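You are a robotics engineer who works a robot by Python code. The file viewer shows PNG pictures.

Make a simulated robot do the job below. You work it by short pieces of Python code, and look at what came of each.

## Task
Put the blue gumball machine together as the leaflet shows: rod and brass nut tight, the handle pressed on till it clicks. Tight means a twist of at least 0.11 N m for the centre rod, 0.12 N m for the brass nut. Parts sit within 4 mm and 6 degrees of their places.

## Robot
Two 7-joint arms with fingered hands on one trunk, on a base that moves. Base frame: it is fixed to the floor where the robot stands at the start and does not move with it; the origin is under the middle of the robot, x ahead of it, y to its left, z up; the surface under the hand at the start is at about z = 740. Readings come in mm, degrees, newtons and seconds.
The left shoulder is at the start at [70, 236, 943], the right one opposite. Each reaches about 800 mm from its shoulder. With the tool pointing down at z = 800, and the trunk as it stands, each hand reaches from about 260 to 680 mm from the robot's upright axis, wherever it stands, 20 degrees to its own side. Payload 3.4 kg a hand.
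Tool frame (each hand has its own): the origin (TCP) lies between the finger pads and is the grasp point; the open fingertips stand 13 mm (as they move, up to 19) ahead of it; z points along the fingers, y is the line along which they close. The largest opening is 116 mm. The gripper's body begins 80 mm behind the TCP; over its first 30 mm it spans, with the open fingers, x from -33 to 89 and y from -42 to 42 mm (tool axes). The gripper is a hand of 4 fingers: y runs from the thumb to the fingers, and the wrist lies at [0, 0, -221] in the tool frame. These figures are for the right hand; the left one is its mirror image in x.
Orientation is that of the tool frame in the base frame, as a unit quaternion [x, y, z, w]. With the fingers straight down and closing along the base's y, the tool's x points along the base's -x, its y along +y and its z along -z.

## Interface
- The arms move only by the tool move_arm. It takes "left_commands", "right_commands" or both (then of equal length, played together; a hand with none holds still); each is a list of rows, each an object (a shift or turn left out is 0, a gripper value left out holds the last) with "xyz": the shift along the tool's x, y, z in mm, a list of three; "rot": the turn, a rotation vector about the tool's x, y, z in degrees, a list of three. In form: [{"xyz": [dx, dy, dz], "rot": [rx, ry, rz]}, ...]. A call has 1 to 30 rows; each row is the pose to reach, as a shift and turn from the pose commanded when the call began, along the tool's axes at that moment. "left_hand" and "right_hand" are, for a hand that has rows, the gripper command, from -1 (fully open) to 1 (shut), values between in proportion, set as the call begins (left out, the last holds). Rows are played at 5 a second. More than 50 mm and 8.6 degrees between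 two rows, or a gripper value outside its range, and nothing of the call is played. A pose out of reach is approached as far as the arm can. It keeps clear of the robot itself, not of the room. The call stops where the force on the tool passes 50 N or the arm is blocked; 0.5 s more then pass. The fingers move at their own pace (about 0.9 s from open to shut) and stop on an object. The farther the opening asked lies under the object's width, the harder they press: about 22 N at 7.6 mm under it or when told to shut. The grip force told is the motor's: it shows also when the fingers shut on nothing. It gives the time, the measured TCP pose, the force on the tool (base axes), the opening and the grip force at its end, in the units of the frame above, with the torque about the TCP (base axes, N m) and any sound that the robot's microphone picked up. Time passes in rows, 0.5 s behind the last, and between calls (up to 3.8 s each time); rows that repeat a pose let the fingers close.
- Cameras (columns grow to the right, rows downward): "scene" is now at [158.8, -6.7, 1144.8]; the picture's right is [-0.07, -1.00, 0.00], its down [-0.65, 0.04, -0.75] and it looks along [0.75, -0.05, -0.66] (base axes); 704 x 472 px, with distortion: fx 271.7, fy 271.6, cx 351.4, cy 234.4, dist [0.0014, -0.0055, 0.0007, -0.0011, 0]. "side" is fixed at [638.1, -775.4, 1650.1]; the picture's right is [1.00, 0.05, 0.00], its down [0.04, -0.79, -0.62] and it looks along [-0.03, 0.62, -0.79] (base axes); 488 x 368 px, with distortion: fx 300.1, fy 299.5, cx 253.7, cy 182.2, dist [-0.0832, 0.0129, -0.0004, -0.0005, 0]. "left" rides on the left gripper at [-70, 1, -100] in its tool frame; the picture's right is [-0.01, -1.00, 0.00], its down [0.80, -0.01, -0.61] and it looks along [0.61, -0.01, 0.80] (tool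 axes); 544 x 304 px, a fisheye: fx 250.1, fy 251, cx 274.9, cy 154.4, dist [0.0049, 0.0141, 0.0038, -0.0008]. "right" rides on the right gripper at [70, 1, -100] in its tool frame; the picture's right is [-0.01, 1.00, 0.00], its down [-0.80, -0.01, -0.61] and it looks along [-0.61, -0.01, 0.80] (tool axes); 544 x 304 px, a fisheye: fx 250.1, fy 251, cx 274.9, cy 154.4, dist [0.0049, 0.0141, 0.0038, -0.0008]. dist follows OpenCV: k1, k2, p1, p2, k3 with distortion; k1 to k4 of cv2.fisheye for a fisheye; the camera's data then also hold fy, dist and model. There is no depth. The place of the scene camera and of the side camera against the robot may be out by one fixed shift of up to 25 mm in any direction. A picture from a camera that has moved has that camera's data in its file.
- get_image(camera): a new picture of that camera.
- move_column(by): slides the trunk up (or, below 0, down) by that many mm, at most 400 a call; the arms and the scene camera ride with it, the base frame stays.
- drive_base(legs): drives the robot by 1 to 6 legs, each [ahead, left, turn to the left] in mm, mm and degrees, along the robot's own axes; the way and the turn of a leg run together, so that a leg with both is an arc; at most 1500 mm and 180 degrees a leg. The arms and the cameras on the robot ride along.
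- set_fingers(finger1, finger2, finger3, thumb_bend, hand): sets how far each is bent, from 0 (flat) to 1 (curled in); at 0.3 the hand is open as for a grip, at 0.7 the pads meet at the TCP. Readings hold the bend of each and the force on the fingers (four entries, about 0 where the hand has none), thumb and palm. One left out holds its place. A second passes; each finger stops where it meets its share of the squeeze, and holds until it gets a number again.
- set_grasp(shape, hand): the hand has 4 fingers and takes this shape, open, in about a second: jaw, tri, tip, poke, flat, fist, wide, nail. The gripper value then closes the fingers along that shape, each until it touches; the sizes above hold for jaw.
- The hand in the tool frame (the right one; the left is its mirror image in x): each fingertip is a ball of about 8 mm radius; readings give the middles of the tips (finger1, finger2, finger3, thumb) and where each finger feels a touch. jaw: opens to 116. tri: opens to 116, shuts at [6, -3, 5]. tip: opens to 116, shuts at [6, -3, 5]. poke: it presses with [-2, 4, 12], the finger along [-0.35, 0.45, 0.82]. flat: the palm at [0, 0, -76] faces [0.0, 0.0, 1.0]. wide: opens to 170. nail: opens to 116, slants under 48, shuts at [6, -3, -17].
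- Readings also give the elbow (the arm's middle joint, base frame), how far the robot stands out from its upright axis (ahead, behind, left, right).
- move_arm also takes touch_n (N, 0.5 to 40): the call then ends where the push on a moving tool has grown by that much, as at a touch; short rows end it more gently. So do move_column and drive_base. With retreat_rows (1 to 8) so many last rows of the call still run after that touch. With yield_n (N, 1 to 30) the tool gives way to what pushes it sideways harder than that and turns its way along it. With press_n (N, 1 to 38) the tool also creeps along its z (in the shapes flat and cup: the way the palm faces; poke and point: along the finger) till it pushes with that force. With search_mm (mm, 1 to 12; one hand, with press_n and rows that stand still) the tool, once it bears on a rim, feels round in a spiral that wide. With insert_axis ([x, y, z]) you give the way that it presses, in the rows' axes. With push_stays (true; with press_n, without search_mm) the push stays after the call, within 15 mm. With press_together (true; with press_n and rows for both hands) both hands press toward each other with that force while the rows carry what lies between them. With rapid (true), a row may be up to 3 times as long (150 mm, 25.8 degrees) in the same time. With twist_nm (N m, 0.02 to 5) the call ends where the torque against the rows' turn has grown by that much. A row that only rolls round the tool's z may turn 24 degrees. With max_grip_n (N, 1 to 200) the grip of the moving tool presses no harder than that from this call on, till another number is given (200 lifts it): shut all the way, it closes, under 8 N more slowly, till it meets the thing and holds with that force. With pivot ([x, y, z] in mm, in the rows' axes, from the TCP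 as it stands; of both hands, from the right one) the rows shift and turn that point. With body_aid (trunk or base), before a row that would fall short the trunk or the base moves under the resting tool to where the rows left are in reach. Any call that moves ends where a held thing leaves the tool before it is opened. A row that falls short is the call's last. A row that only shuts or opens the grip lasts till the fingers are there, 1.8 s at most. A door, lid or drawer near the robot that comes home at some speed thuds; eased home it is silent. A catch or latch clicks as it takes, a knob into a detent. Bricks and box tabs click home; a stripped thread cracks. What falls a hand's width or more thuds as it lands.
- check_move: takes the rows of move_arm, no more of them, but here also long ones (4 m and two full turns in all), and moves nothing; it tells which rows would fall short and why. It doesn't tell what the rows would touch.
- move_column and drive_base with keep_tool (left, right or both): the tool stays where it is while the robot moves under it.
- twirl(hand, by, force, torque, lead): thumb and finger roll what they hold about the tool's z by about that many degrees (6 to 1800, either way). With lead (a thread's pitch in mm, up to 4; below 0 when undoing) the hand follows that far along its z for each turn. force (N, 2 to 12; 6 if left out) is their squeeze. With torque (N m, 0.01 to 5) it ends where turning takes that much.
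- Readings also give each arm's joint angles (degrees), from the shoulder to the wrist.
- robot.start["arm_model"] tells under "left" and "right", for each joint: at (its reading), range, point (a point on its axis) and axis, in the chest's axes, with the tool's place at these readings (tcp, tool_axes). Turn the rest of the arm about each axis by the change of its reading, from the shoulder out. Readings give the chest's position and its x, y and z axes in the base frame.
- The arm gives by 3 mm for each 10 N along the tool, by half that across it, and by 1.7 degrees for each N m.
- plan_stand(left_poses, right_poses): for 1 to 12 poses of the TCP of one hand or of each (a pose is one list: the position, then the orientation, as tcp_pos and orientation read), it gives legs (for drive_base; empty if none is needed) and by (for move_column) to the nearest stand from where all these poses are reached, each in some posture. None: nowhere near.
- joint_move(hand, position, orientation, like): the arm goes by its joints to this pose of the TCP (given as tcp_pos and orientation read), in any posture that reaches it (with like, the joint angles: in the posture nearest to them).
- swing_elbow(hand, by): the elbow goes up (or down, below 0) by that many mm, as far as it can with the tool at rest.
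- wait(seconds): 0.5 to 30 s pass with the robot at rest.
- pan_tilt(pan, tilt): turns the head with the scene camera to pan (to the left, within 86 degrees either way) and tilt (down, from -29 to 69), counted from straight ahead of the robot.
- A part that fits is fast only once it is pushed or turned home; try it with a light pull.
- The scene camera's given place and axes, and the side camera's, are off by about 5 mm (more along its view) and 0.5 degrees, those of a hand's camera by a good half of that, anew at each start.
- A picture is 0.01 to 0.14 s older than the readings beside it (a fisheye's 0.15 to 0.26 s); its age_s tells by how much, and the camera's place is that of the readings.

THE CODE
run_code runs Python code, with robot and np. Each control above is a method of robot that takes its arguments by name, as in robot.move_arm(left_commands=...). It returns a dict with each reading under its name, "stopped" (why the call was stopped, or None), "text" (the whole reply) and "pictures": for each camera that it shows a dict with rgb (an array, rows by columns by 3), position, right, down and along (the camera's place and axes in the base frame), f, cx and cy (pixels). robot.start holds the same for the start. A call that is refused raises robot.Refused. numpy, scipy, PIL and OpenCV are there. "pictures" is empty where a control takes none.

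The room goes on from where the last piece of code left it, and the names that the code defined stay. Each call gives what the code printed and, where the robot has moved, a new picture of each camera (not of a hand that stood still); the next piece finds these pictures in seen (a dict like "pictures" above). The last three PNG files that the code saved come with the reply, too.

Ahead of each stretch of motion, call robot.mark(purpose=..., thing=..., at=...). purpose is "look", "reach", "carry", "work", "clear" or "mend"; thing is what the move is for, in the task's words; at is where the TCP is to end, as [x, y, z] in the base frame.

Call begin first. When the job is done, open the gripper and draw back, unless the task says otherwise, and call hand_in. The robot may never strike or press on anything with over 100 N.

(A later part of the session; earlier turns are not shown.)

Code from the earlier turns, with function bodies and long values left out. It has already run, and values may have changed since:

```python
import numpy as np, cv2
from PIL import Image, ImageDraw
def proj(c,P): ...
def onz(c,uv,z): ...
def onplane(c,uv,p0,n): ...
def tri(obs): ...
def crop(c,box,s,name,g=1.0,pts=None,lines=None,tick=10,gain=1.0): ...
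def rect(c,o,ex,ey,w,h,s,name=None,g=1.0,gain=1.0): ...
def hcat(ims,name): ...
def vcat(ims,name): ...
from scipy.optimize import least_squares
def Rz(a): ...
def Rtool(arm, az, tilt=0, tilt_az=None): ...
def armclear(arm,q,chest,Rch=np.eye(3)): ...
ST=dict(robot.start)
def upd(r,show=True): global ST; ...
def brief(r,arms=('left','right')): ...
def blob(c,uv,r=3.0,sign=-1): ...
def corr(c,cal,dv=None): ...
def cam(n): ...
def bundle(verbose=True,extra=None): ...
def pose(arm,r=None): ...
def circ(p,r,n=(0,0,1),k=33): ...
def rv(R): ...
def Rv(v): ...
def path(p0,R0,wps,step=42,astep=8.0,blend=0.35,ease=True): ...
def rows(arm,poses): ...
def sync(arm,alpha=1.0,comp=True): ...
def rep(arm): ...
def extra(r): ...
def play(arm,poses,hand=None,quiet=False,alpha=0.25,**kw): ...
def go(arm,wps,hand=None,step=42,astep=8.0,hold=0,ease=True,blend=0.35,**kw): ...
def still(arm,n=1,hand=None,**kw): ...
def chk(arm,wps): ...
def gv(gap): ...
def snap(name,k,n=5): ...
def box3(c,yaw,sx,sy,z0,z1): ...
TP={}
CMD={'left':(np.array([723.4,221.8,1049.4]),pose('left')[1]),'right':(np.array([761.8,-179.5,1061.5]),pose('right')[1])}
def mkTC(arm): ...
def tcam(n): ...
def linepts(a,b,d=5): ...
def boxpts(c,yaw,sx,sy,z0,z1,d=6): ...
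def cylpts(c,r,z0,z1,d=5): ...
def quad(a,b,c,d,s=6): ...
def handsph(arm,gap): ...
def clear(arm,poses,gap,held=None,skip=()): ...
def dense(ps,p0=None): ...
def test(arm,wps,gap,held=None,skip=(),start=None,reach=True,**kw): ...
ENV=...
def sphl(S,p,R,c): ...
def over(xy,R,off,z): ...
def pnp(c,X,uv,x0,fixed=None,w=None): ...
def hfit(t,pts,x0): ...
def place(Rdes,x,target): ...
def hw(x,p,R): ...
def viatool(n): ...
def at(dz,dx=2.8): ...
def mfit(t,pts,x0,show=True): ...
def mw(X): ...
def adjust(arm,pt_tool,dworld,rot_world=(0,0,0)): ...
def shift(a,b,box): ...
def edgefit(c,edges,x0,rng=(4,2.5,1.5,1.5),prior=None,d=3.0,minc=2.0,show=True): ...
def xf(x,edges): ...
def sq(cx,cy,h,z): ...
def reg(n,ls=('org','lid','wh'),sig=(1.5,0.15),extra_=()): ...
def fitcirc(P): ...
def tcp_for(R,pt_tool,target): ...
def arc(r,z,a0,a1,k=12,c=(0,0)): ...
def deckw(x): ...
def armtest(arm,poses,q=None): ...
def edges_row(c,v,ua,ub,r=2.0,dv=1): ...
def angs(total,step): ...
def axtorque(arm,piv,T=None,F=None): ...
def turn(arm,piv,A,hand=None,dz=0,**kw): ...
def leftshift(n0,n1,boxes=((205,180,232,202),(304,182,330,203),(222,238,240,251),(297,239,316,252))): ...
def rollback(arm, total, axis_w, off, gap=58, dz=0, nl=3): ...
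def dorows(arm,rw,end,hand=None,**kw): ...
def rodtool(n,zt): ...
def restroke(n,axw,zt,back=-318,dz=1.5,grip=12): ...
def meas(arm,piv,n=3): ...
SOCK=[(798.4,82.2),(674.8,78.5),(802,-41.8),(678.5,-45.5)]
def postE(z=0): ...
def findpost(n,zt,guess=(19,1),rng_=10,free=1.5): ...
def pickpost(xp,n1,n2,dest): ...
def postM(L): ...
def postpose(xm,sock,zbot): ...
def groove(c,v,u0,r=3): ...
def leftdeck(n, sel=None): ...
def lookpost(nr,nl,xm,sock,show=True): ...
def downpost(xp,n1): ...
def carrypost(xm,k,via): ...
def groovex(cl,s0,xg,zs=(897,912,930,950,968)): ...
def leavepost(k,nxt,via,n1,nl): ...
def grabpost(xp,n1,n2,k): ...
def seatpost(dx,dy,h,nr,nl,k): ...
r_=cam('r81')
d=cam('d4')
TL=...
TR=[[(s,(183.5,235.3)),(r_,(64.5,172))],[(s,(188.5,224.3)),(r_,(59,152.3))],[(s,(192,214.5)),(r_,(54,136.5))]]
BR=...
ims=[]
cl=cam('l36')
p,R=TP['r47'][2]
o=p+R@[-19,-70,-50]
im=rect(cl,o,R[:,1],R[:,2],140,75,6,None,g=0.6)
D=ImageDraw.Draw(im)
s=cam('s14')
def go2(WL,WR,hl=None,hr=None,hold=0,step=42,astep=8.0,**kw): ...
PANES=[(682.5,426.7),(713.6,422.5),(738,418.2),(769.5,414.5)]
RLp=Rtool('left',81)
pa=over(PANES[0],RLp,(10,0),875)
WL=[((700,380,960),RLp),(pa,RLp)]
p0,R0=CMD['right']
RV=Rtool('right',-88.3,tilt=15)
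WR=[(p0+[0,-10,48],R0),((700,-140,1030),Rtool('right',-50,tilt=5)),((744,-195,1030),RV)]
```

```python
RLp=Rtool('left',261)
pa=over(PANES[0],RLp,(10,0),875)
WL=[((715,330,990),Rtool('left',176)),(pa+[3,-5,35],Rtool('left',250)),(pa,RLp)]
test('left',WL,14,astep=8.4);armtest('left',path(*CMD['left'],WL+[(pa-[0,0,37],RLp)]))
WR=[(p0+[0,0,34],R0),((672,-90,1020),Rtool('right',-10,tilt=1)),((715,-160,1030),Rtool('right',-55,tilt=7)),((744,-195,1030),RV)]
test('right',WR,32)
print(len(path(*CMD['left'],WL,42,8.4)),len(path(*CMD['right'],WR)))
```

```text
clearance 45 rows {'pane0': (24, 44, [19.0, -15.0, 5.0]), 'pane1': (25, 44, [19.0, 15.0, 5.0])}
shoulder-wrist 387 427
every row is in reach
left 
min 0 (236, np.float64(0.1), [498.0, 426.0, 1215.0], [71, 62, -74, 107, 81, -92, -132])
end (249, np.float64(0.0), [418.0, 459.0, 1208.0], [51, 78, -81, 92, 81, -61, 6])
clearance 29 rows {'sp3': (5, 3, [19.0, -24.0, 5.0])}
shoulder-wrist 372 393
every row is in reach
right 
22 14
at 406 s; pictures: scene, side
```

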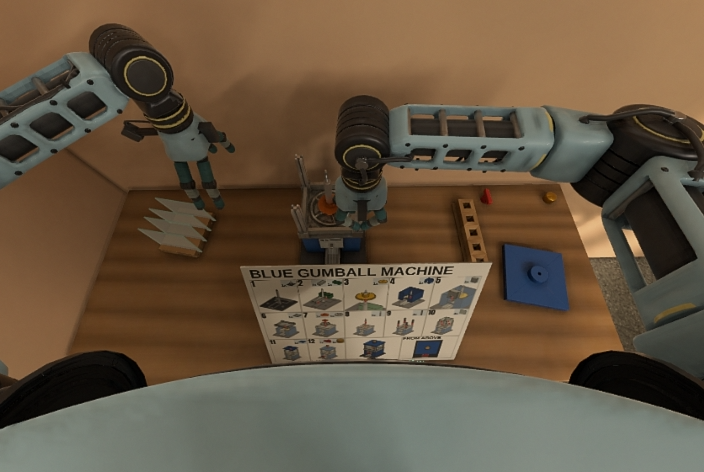

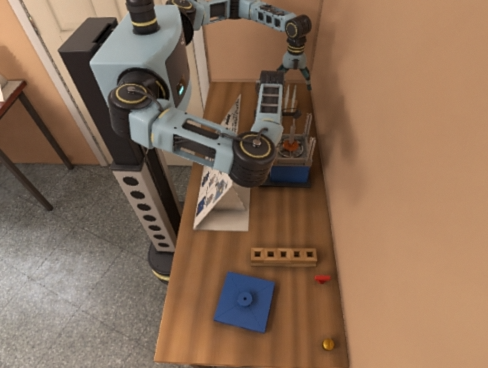

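```python
robot.mark(purpose="clear", thing="post", at=[744.0,-195.0,1030.0])
still('right',2,hand=gv(32),quiet=True)
assert max(ST['right_finger forces'])<1
go('right',[(p0+[0,0,40],R0)],step=20,ease=False,quiet=True)
robot.mark(purpose="reach", thing="pane", at=[float(pa[0]),float(pa[1]),838.0])
r=go2(WL,WR[1:],hl=gv(14),hr=-1.0,hold=3,astep=8.4)
cl=snap('l65','left');c=snap('r98','right')
crop(cl,(172,0,372,260),4,'a.png',g=0.7)
crop(c,(172,90,372,290),5,'b.png',g=0.7)
```

```text
> left_mean force: [0.05, -0.09, -0.16]
  > right_mean force: [-0.28, 0.19, -0.29]
  > right joints allow a turn about the tool's z of: [190.0, -170.0]
  > right joints allow a turn about the tool's z of: [180.0, -160.0]
left t 413.8 tcp [679.6 417.4 875.6] err [-1.3  0.6  0.6] rot [-0.1  0.1 -0.1] F [-0.5, -0.6, 0.0] T [0.01, 0.01, -0.03] gap 13.9 grip 0.1 ff [0.0, 0.1, 0.1, 0.0, 0.0, 0.0]
    j [48, 82, -73, 98, 81, -67, 7] elbow [403, 464, 1221] chest z 1257.6 tips [[-19.1, 14.9, 5.0], [18.9, 14.9, 5.5], [18.4, -15.1, 3.5], [-18.1, -15.2, 4.7]]
right t 413.8 tcp [ 743.1 -195.3 1030.6] err [-0.9 -0.3  0.6] rot [-0.1 -0.4  0.4] F [-0.1, -0.4, -0.2] T [-0.01, -0.01, 0.0] gap 116.0 grip 0.1 ff [0.0, 0.0, 0.0, 0.1, 0.1, 0.0]
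    j [74, 53, -73, 107, -89, 85, 51] elbow [535, -476, 1214] chest z 1257.6 tips [[18.6, 65.6, 5.5], [-19.1, 66.1, 5.1], [-19.1, -65.9, 4.2], [18.9, -65.8, 4.8]]
  > left_mean force: [0.16, -0.03, 0.04]
  > right_mean force: [-0.25, -0.17, -0.26]
  > left joints allow a turn about the tool's z of: [180.0, -160.0]
  > right joints allow a turn about the tool's z of: [120.0, -220.0]
at 414 s; pictures: scene, right, left, side, a.png, b.png
```

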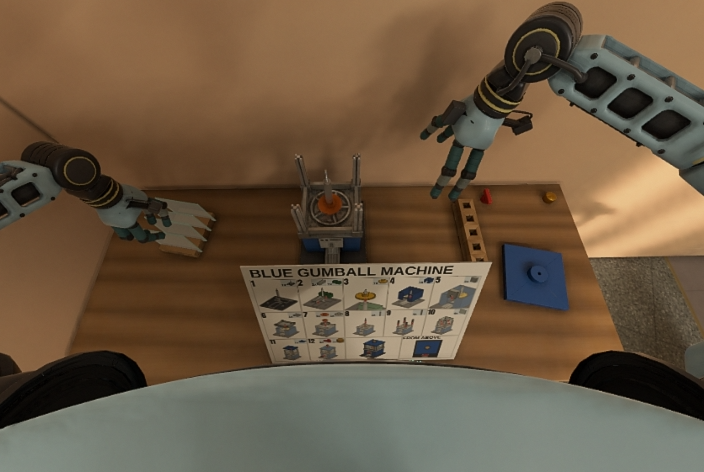

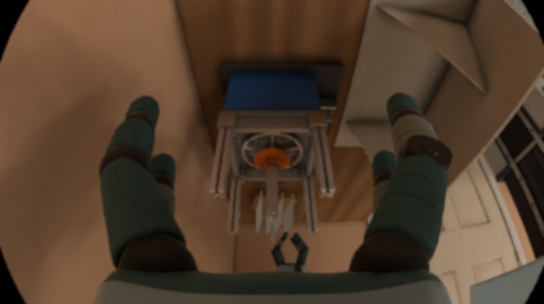

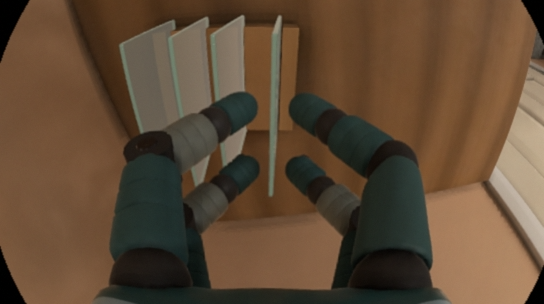

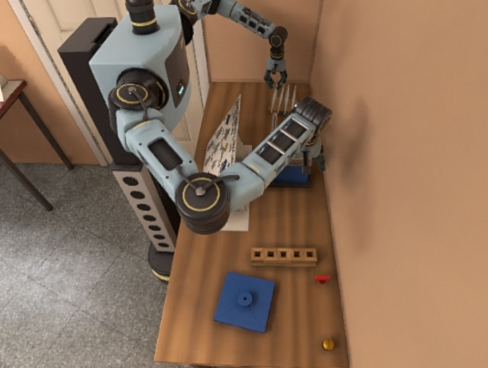

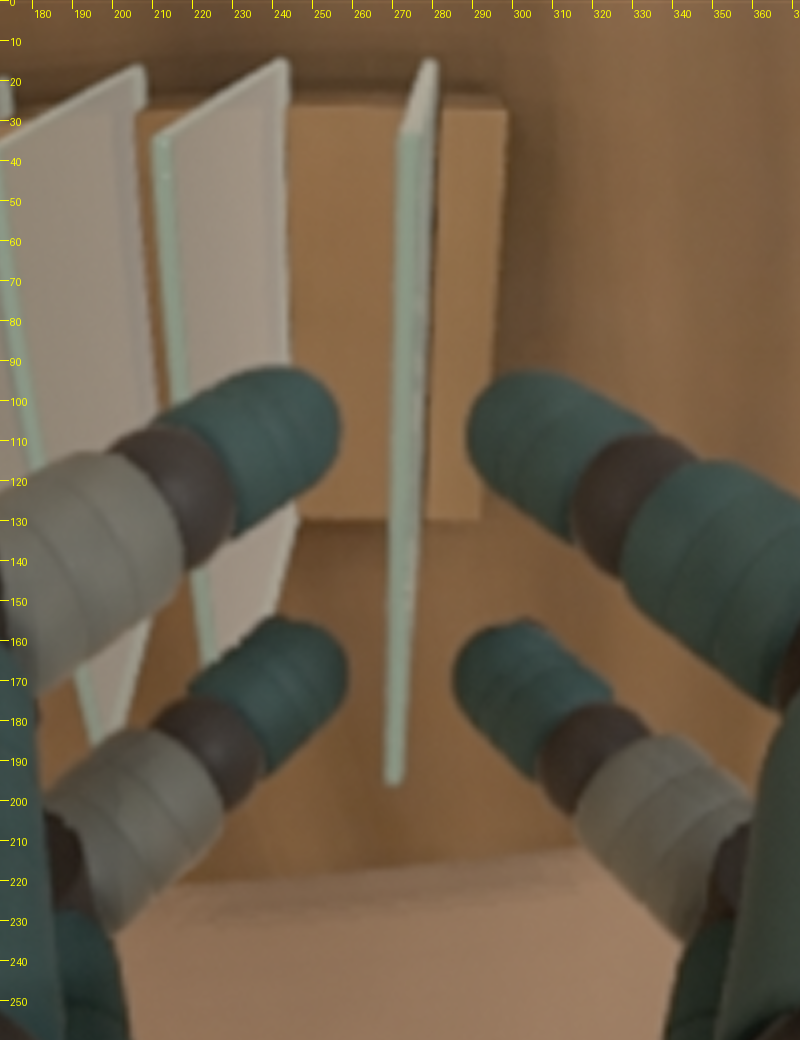

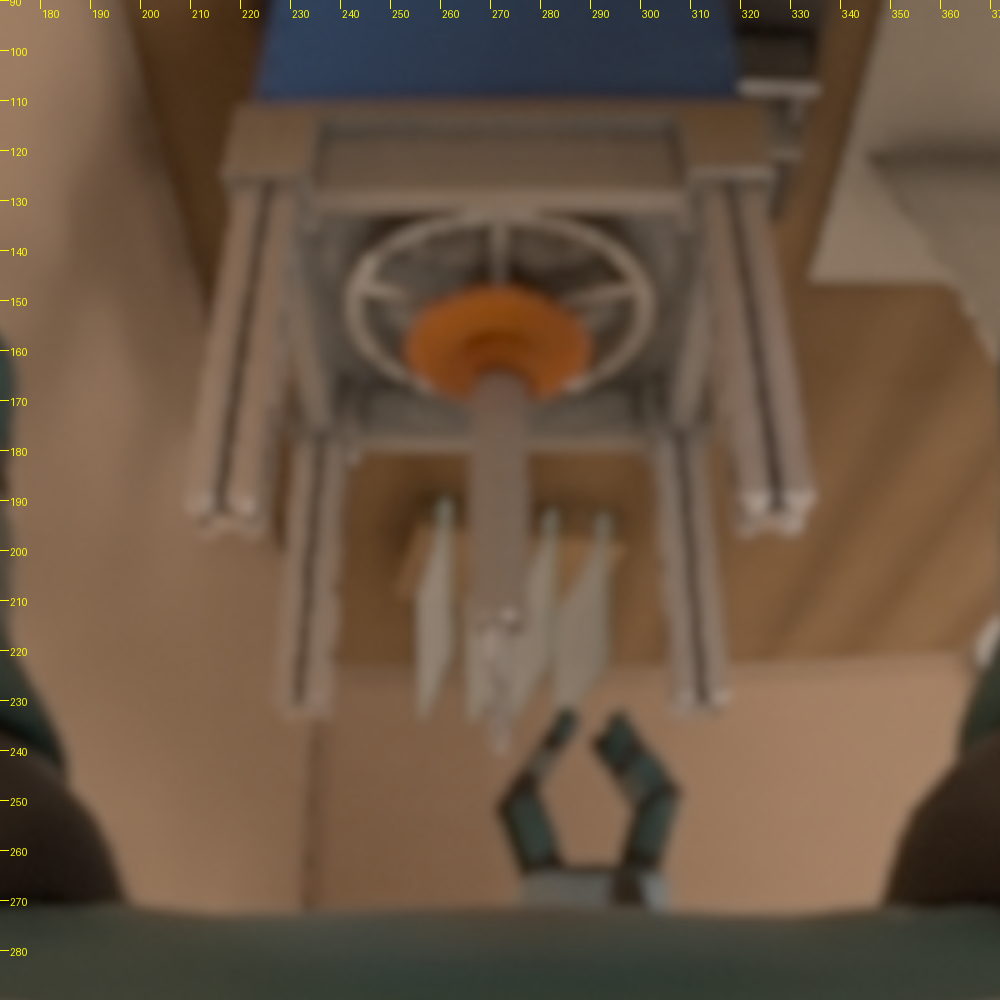

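```python
tc=tcam('l65');p,R=pose('left')
for zt in (33,35,37):
    A=onz(tc,np.array([[274.3,33],[270.3,195.7],[212.5,34],[224,165],[271.7,40],[277,40]]),zt);print(zt,A[:4,:2].round(1).tolist(),'len',np.linalg.norm(A[0]-A[1]).round(1),'th',abs(A[4,1]-A[5,1]).round(2),'z',(p+R@A[0])[2].round(1))
for zt in (128,130,132): print(zt,onz(tc,np.array([[279.3,15.2],[242,15]]),zt).round(1).tolist())
s=snap('s16','scene');c=cam('l65')
print(tri([(c,(274.3,33)),(cam('s14'),(183.5,235.3)),(cam('r81'),(64.5,172))]),tri([(c,(270.3,195.7)),(cam('s14'),(137,228.2)),(cam('r81'),(15,158.5))]),tri([(c,(279.3,15.2)),(cam('s14'),(201.3,251))]))
```

```text
33 [[-49.7, -0.1], [67.6, 1.6], [-50.0, 32.0], [37.7, 33.7]] len 117.3 th 2.73 z 842.7
35 [[-49.3, -0.1], [69.7, 1.7], [-49.6, 32.5], [39.4, 34.3]] len 119.1 th 2.77 z 840.7
37 [[-49.0, -0.1], [71.9, 1.7], [-49.3, 33.0], [41.1, 34.8]] len 120.9 th 2.81 z 838.7
128 [[-49.4, -3.9, 128.0], [-49.8, 28.3, 128.0]]
130 [[-49.2, -3.9, 130.0], [-49.6, 28.5, 130.0]]
132 [[-49.0, -4.0, 132.0], [-49.4, 28.8, 132.0]]
(array([672.41, 367.29, 842.97]), [array([-2.1,  0.9]), array([-0.4, -0. ]), array([0.9, 0.4])]) (array([692.07, 485.57, 839.16]), [array([0.1, 0.6]), array([0.2, 0.1]), array([-0., -0.])]) (array([666.9 , 367.5 , 752.97]), [array([0.6, 0.3]), array([ 0.2, -0.2])])
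at 414 s; pictures: none, as the robot has not moved
```

```python
p0,R0=CMD['left']
pn=p0+R0@np.array([-1.2,-1.0,35.0]);Rn=R0@Rv([0,0,0.8])
go('left',[(pn+[0,0,14],Rn)],step=14,hand=gv(10),ease=False,quiet=True)
r=go('left',[(pn,Rn)],step=5,ease=False,touch_n=2.5)
snap('l66','left')
if not r['stopped']:
    still('left',4,hand=1.0,max_grip_n=12)
cl=snap('l67','left')
hcat([crop(cam('l66'),(192,0,352,260),4,None,g=0.7),crop(cl,(192,0,352,260),4,None,g=0.7)],'a.png')
```

```text
> left joints allow a turn about the tool's z of: [170.0, -160.0]
left t 415.8 tcp [678.6 416.9 840.3] err [-0.8  1.   0.1] rot [0.  0.1 0.3] F [0.2, -0.3, 0.1] T [0.0, -0.02, 0.0] gap 9.9 grip 0.1 ff [0.0, 0.1, 0.1, 0.0, 0.0, 0.0]
    j [54, 80, -84, 94, 81, -61, 6] elbow [417, 459, 1210] chest z 1254.3 tips [[-19.0, 13.1, 4.4], [18.9, 12.7, 5.6], [18.5, -13.3, 4.2], [-18.3, -12.6, 5.0]]
  > left joints allow a turn about the tool's z of: [170.0, -160.0]
left t 417.1 tcp [678.9 416.8 840.2] err [-0.3  0.6  0. ] rot [0.  0.1 0.2] F [-0.9, 0.2, 0.6] T [-0.02, -0.01, -0.02] gap 1.2 grip 12.0 ff [10.0, 9.9, 10.0, 0.1, 10.0, 0.0]
    j [54, 80, -84, 94, 81, -61, 6] elbow [417, 459, 1210] chest z 1254.3 tips [[-19.4, 6.5, 4.0], [18.4, 7.3, 3.7], [18.9, -7.4, 3.3], [-18.2, -7.1, 4.0]]
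  > left_mean force: [0.04, -0.04, 0.15]
  > left_touch: [[-19.0, 1.0, 3.7], [19.3, 0.5, 3.9], [19.6, -1.8, 3.6], [-17.4, -2.0, 4.3]]
  > right_mean force: [0.07, -0.13, -0.23]
  > left joints allow a turn about the tool's z of: [170.0, -160.0]
at 417 s; pictures: scene, left, side, a.png
```

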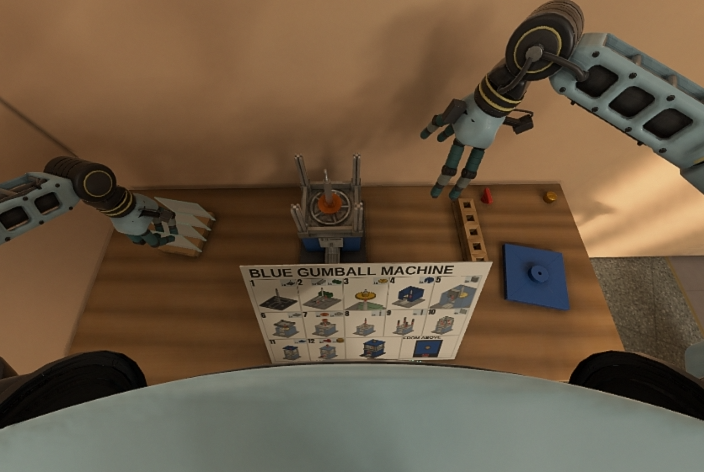

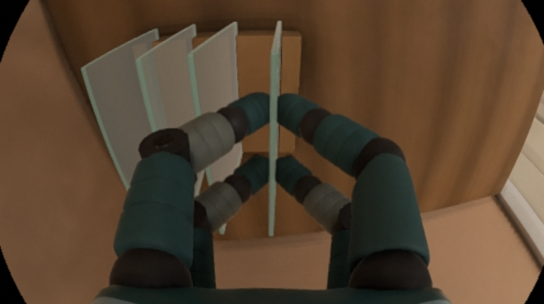

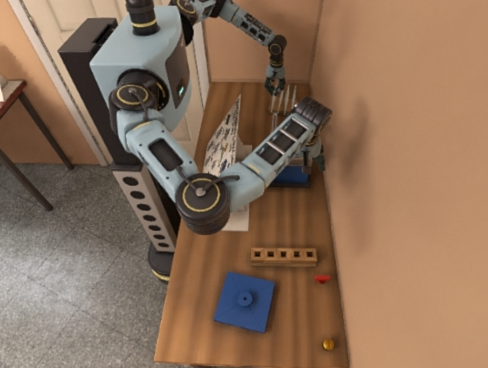

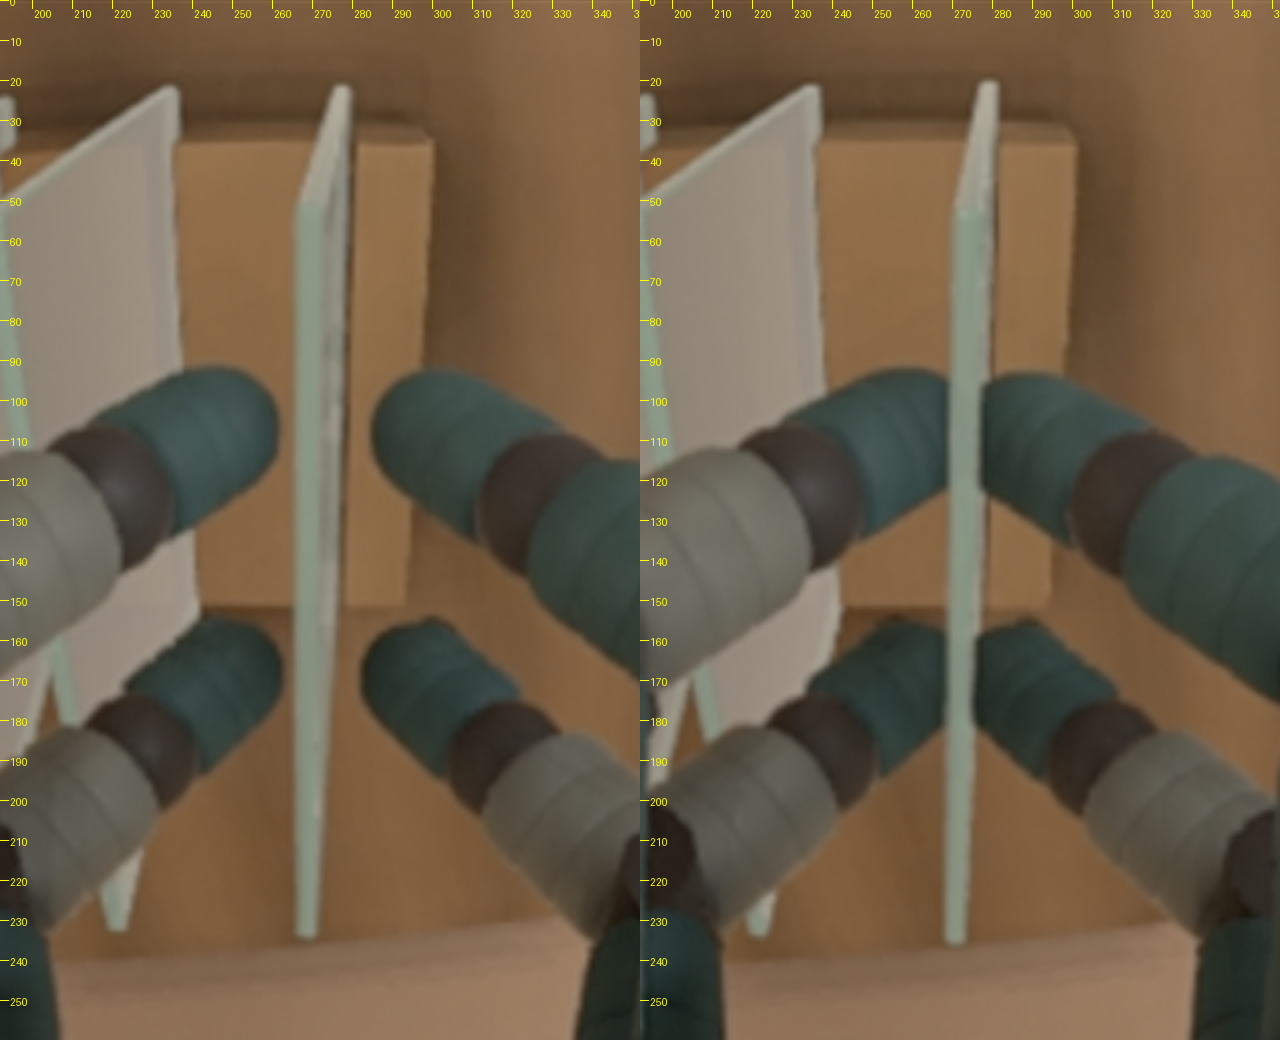

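```python
robot.mark(purpose="carry", thing="pane", at=[676.0,6.0,973.0])
p0,R0=CMD['left']
r=play('left',[(p0+[0,0,d],R0) for d in (3,9,17,27,39)])
cl=snap('l68','left');tc=tcam('l68')
PW,PH,PT=117,95,2.9
def paneM():
    E=[]
    for s_ in(-1,1):
        y=s_*PT/2
        E+=[[(-PW/2+2,y,0),(-38,y,0)],[(-17,y,0),(-3,y,0)],[(18,y,0),(PW/2-2,y,0)],[(-PW/2,y,4),(-PW/2,y,PH-2)]]
    E+=[[(PW/2,-1,0),(PW/2,1,0)],[(-PW/2,-1,0),(-PW/2,1,0)],[(-PW/2,-1,PH),(-PW/2,1,PH)]]
    return E
PM=paneM()
xn=edgefit(tc,PM,[10,-0.3,-2.5,1.8,0,0],prior=[9,9,3,9,3,9],d=0.7,minc=1,rng=(2.5,2,1.5,1.5))
crop(tc,(232,0,312,260),5,'a.png',g=0.7,lines=xf(xn,PM))
```

```text
left t 418.6 tcp [677.8 415.7 878.9] err [-1.3 -0.6 -0.3] rot [-0.1  0.  -0.4] F [-0.1, 0.4, -1.0] T [0.0, -0.02, 0.02] gap 1.2 grip 12.4 ff [10.0, 9.9, 9.9, 0.1, 10.0, 0.0]
    j [56, 84, -81, 99, 82, -66, 6] elbow [403, 468, 1227] chest z 1254.3 tips [[-18.7, 6.7, 4.0], [18.4, 7.3, 3.7], [18.9, -7.4, 3.3], [-18.2, -7.1, 4.0]]
  > left_touch: [[-18.6, 1.5, 4.2], [19.0, 0.4, 4.5], [18.7, -1.8, 3.3], [-17.5, -1.8, 3.5]]
  > left joints allow a turn about the tool's z of: [170.0, -160.0]
fit [  6.33   0.12 -18.5    1.66   0.4    0.6 ] n 404 / 462 med err 0.14
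at 419 s; pictures: scene, left, side, a.png
```

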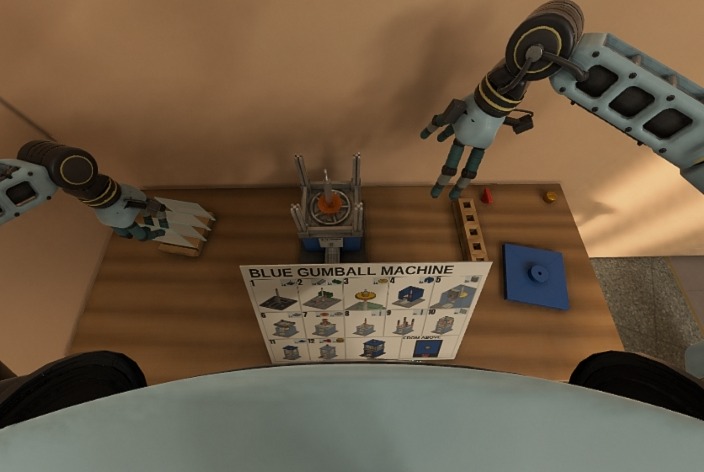

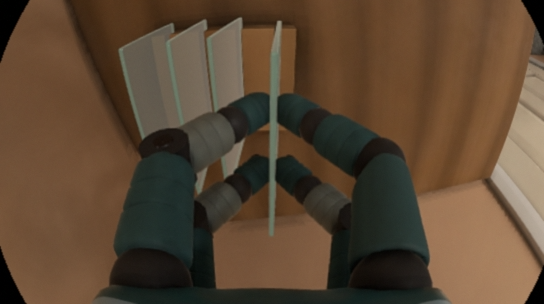

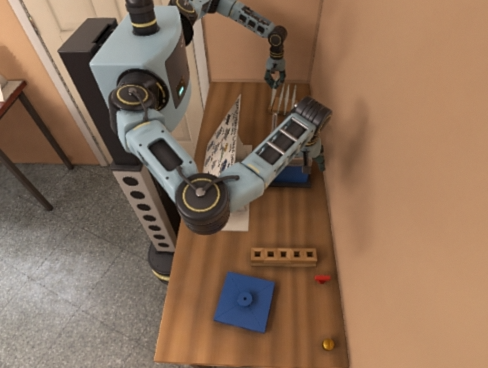

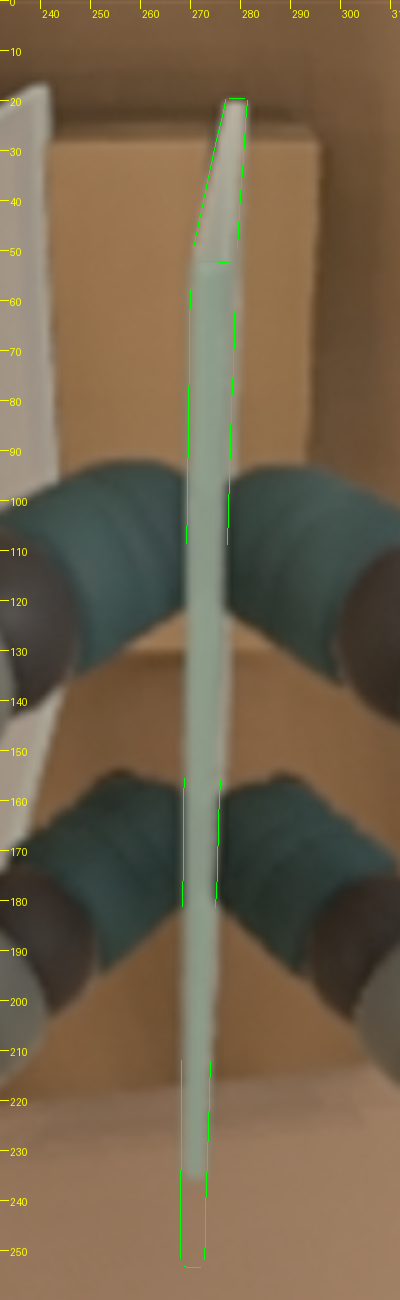

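```python
def panefit(n,uv,x0=(10,0,-2.5,1.5,0,0),sig=(9,9,2,9,2,9)):
    tc=tcam(n);X=np.array([(-PW/2,0,0),(PW/2,0,0),(-PW/2,0,PH)],float);x0=np.array(x0,float)
    f=lambda x:np.r_[((proj(tc,X@Rv(x[3:]).T+x[:3])-np.array(uv))/0.3).ravel(),(x-x0)/np.array(sig)]
    s=least_squares(f,x0);print('pane',s.x.round(2),(s.fun[:6]*.3).round(1));return s.x
xn=panefit('l68',[(274.4,52.3),(270.7,235.8),(279.2,20)])
ENV.pop('pane0')
def panepose(xn,az,cen,zbot): return place(Rtool('left',az),xn,(cen[0],cen[1],zbot+PH))
heldn=quad(*(np.array([(-PW/2,0,0),(PW/2,0,0),(PW/2,0,PH),(-PW/2,0,PH)])@Rv(xn[3:]).T+xn[:3]))
pe,Re=panepose(xn,271.7,(676.6,17.5),990)
p0,R0=CMD['left']
W=[(p0+[-3,-15,75],R0),((674,270,1085),Re),(pe+[0,60,8],Re),(pe,Re)]
ENV['righthand']=handsph('right',116)[:,:3]@CMD['right'][1].T+CMD['right'][0]
test('left',W,3,held=heldn,step=36);print(pe)
```

```text
pane [ 9.8   0.22 -3.75  1.8  -0.55  0.58] [-0. -0.  0. -0. -0.  0.]
clearance 33 rows {'sp1': (12, 32, 'held'), 'pane1': (31, 0, 'held'), 'sp3': (12, 32, 'held')}
shoulder-wrist 321 416
every row is in reach
left 
[ 676.88    7.74 1081.15]
at 419 s; pictures: scene, side
```

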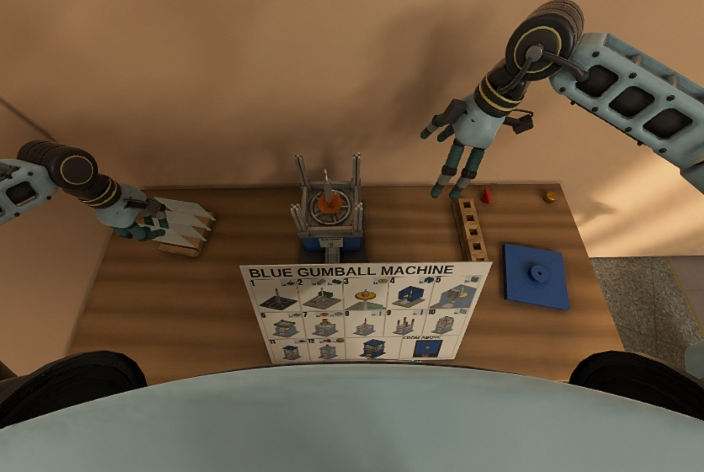

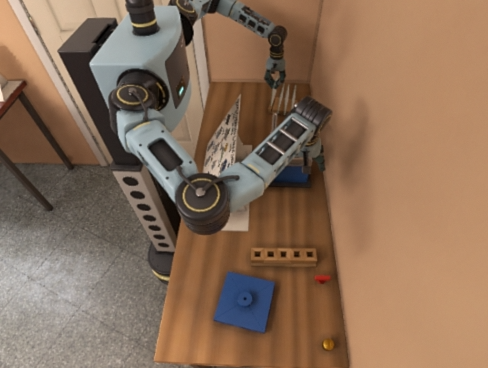

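```python
r=go('left',W,step=36,hold=3)
cl=snap('l69','left');c=snap('r99','right');cs=snap('s17','scene')
hcat([crop(cl,(242,0,312,70),12,None,g=0.7,tick=5),crop(cl,(237,110,307,180),12,None,g=0.7,tick=5)],'a.png')
hcat([crop(c,(282,160,372,275),8,None,g=0.7),crop(cs,(275,140,385,240),8,None,g=0.7)],'b.png')
```

```text
left t 423.1 tcp [ 674.7    8.4 1078.5] err [-2.2  0.7 -2.6] rot [-0.  -0.1 -0.3] F [-0.1, 0.7, 0.0] T [-0.01, 0.02, -0.01] gap 0.8 grip 11.9 ff [9.7, 10.2, 10.0, 0.1, 9.8, 0.1]
    j [86, 28, -78, 112, 88, -101, 86] elbow [606, 302, 1246] chest z 1257.4 tips [[-18.7, 6.7, 4.0], [18.4, 7.3, 3.7], [18.9, -7.4, 3.3], [-18.2, -7.1, 4.0]]
  > left_mean force: [0.06, -0.2, -0.49]
  > left_touch: [[-19.0, 0.8, 3.3], [19.5, 2.2, 4.1], [18.9, -2.7, 4.5], [-18.1, -2.2, 3.5]]
  > right_mean force: [0.04, 0.17, 0.3]
  > left joints allow a turn about the tool's z of: [250.0, -80.0]
at 423 s; pictures: scene, left, side, a.png, b.png
```

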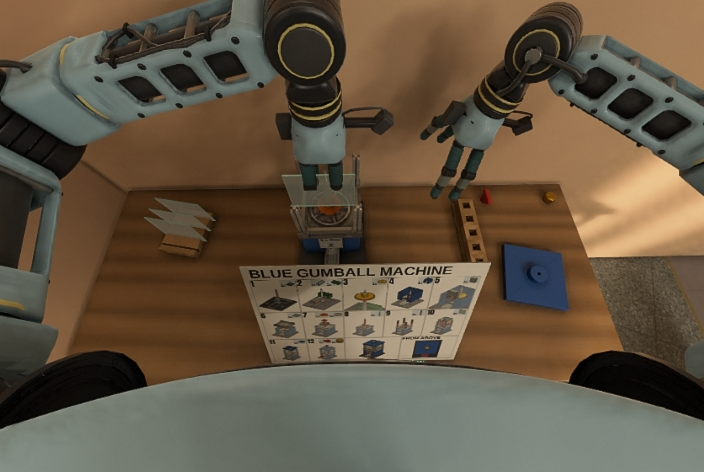

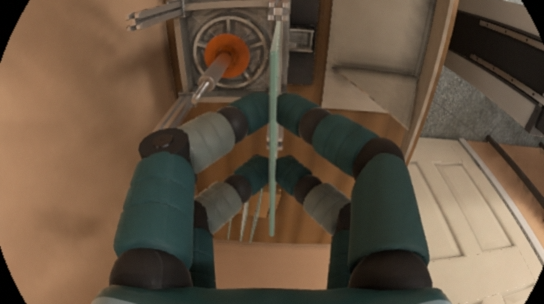

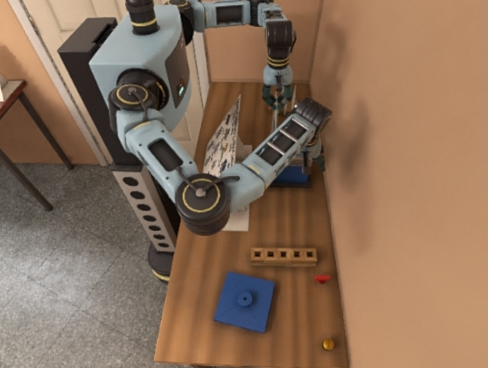

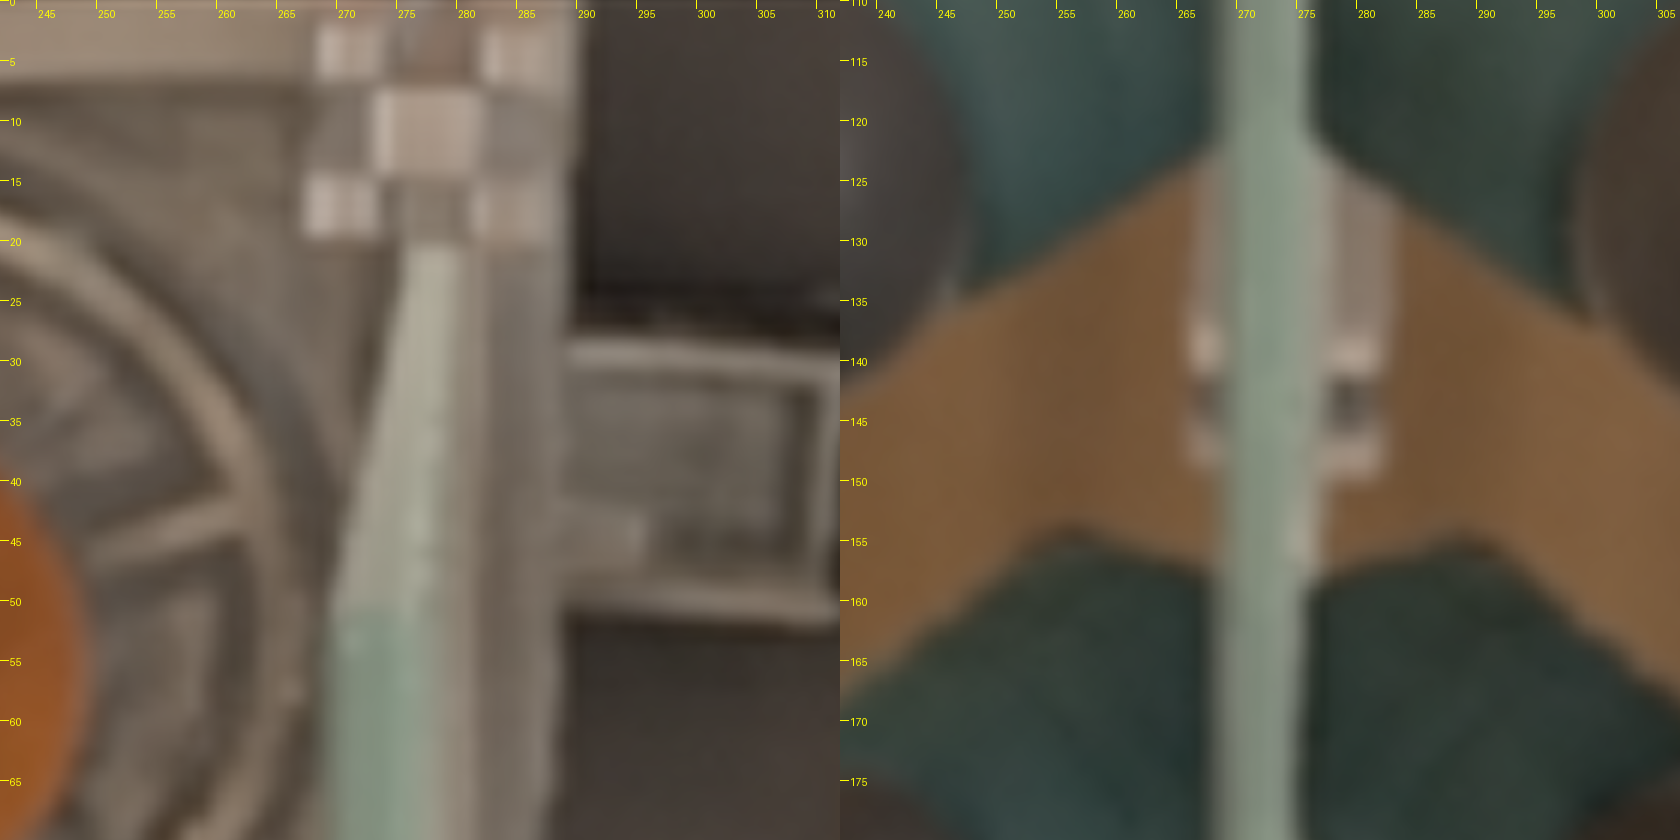

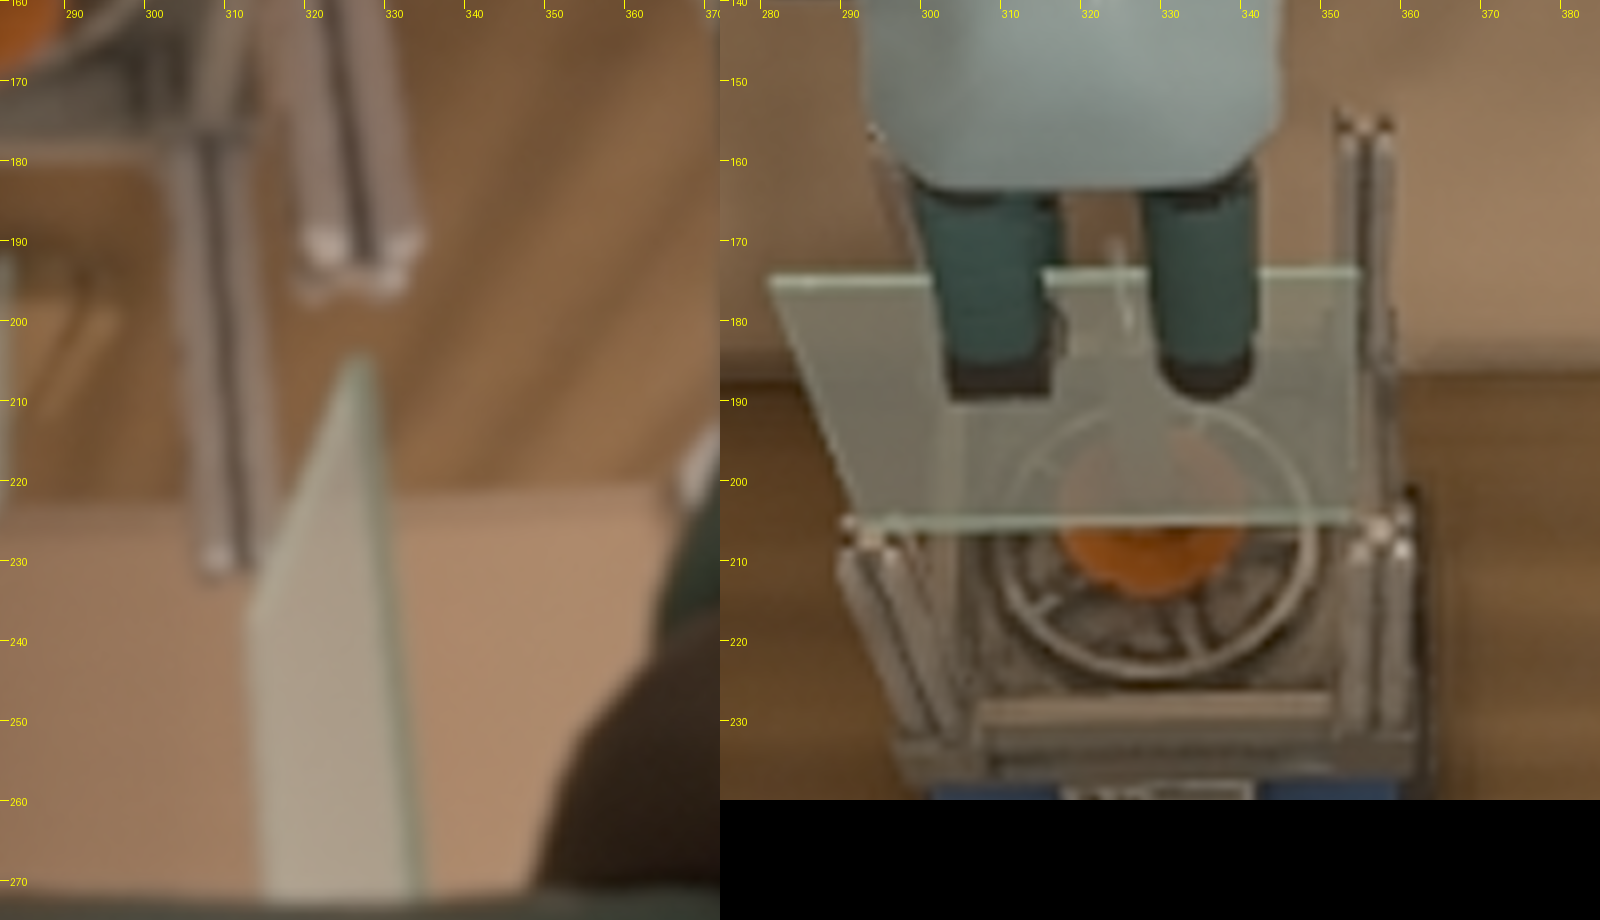

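```python
def panealign(n,uvp,uvn,uvf,x0,zt=None,arm='left'):
    xn=panefit(n,uvp,x0);tc=tcam(n);p,R=TP[n][2]
    cw=viatool(n)
    A=onz(cw,np.array([uvn,uvf]),978 if zt is None else zt)
    C=(np.array([(-PW/2,0,PH),(PW/2,0,PH),(-PW/2,0,0),(PW/2,0,0)])@Rv(xn[3:]).T+xn[:3])@R.T+p
    e=(A[1]-A[0]);L=np.linalg.norm(e);e/=L;nrm=np.cross([0,0,1],e)
    print('posts',A.round(1).tolist(),'spacing',L.round(1));print('corners',C.round(1).tolist())
    for nm,c_,a in(('near',C[0],A[0]),('far',C[1],A[1])): print(nm,'along from post centre',((c_-a)@e).round(1),'across',((c_-a)@nrm).round(1),'above',(c_[2]-a[2]).round(1))
    d=C[1]-C[0];yaw=np.degrees(np.arctan2(np.cross(d,e)[2],d@e));up=(C[2]+C[3]-C[0]-C[1]);up/=np.linalg.norm(up)
    tilt=np.degrees(np.cross(up,[0,0,1]));print('yaw fix',yaw.round(2),'tilt fix',tilt.round(2))
    return xn,A,C,e,nrm,yaw,tilt
xn,A,C,e,nrm,yaw,tilt=panealign('l69',[(273.6,51),(270.9,235.3),(278,20.3)],(277.6,11.0),(274.2,143.6),xn)
cs=cam('s17')
print(onplane(cs,np.array([[281,175],[354.9,174],[292.7,206],[354.5,204.5]]),[677,18,0],Rz(1.7)@[1,0,0]).round(1))
print(onz(cs,np.array([[293.8,207.3],[357.4,206.2]]),978).round(1))
crop(cl,(252,215,292,255),12,'a.png',g=0.7,tick=5)
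```

```text
pane [ 9.53  0.31 -3.17  1.47 -0.18  0.36] [ 0.  0. -0.  0.  0. -0.]
posts [[677.7, -46.1, 978.0], [674.7, 76.5, 978.0]] spacing 122.7
corners [[676.9, -39.9, 986.4], [673.6, 77.0, 987.1], [676.2, -40.6, 1081.4], [673.0, 76.4, 1082.1]]
near along from post centre 6.2 across 0.7 above 8.4
far along from post centre 0.5 across 1.1 above 9.1
yaw fix -0.21 tilt fix [-0.37  0.39  0.  ]
[[ 675.2   78.6 1078.9]
 [ 678.7  -39.2 1077.7]
 [ 675.2   79.3  980.8]
 [ 678.7  -39.5  981.5]]
[[673.9  77.7 978. ]
 [677.  -45.1 978. ]]
at 423 s; pictures: a.png
```

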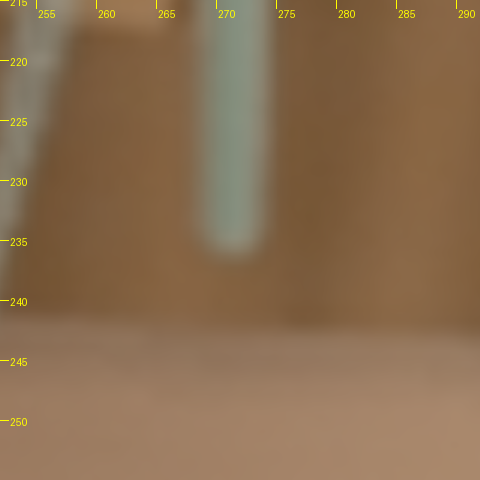

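```python
pc=xn[:3]+Rv(xn[3:])@[-PW/2,0,PH]
pn,Rn=adjust('left',pc,-2.2*e-0.8*nrm+[0,0,-6],(2.1,0.4,-0.2))
go('left',[(pn,Rn)],step=3,astep=1.2,ease=False,hold=3)
def lookpane(nl,nr=None,ns=None):
    cl=snap(nl,'left')
    hcat([crop(cl,(252,0,302,60),14,None,g=0.7,tick=5),crop(cl,(247,122,297,182),14,None,g=0.7,tick=5),crop(cl,(257,210,287,270),14,None,g=0.7,tick=5)],'a.png')
    return cl
cl=lookpane('l70')
```

```text
left t 424.3 tcp [ 677.6    1.  1075.4] err [-0.4 -1.3 -0.8] rot [ 0.1 -0.2 -0.1] F [-0.4, -0.3, -0.1] T [-0.02, -0.01, -0.04] gap 0.8 grip 12.1 ff [9.7, 10.1, 10.0, 0.1, 9.8, 0.0]
    j [86, 25, -79, 110, 88, -102, 86] elbow [612, 286, 1245] chest z 1257.4 tips [[-18.7, 6.7, 4.0], [18.4, 7.3, 3.7], [18.9, -7.4, 3.3], [-18.2, -7.1, 4.0]]
  > left_mean force: [0.04, 0.11, -0.35]
  > left_touch: [[-19.5, 1.5, 3.9], [19.1, 0.8, 4.0], [18.6, -1.9, 4.5], [-18.1, -2.0, 4.5]]
  > right_mean force: [-0.01, -0.14, 0.0]
  > left joints allow a turn about the tool's z of: [250.0, -80.0]
at 424 s; pictures: scene, left, side, a.png
```

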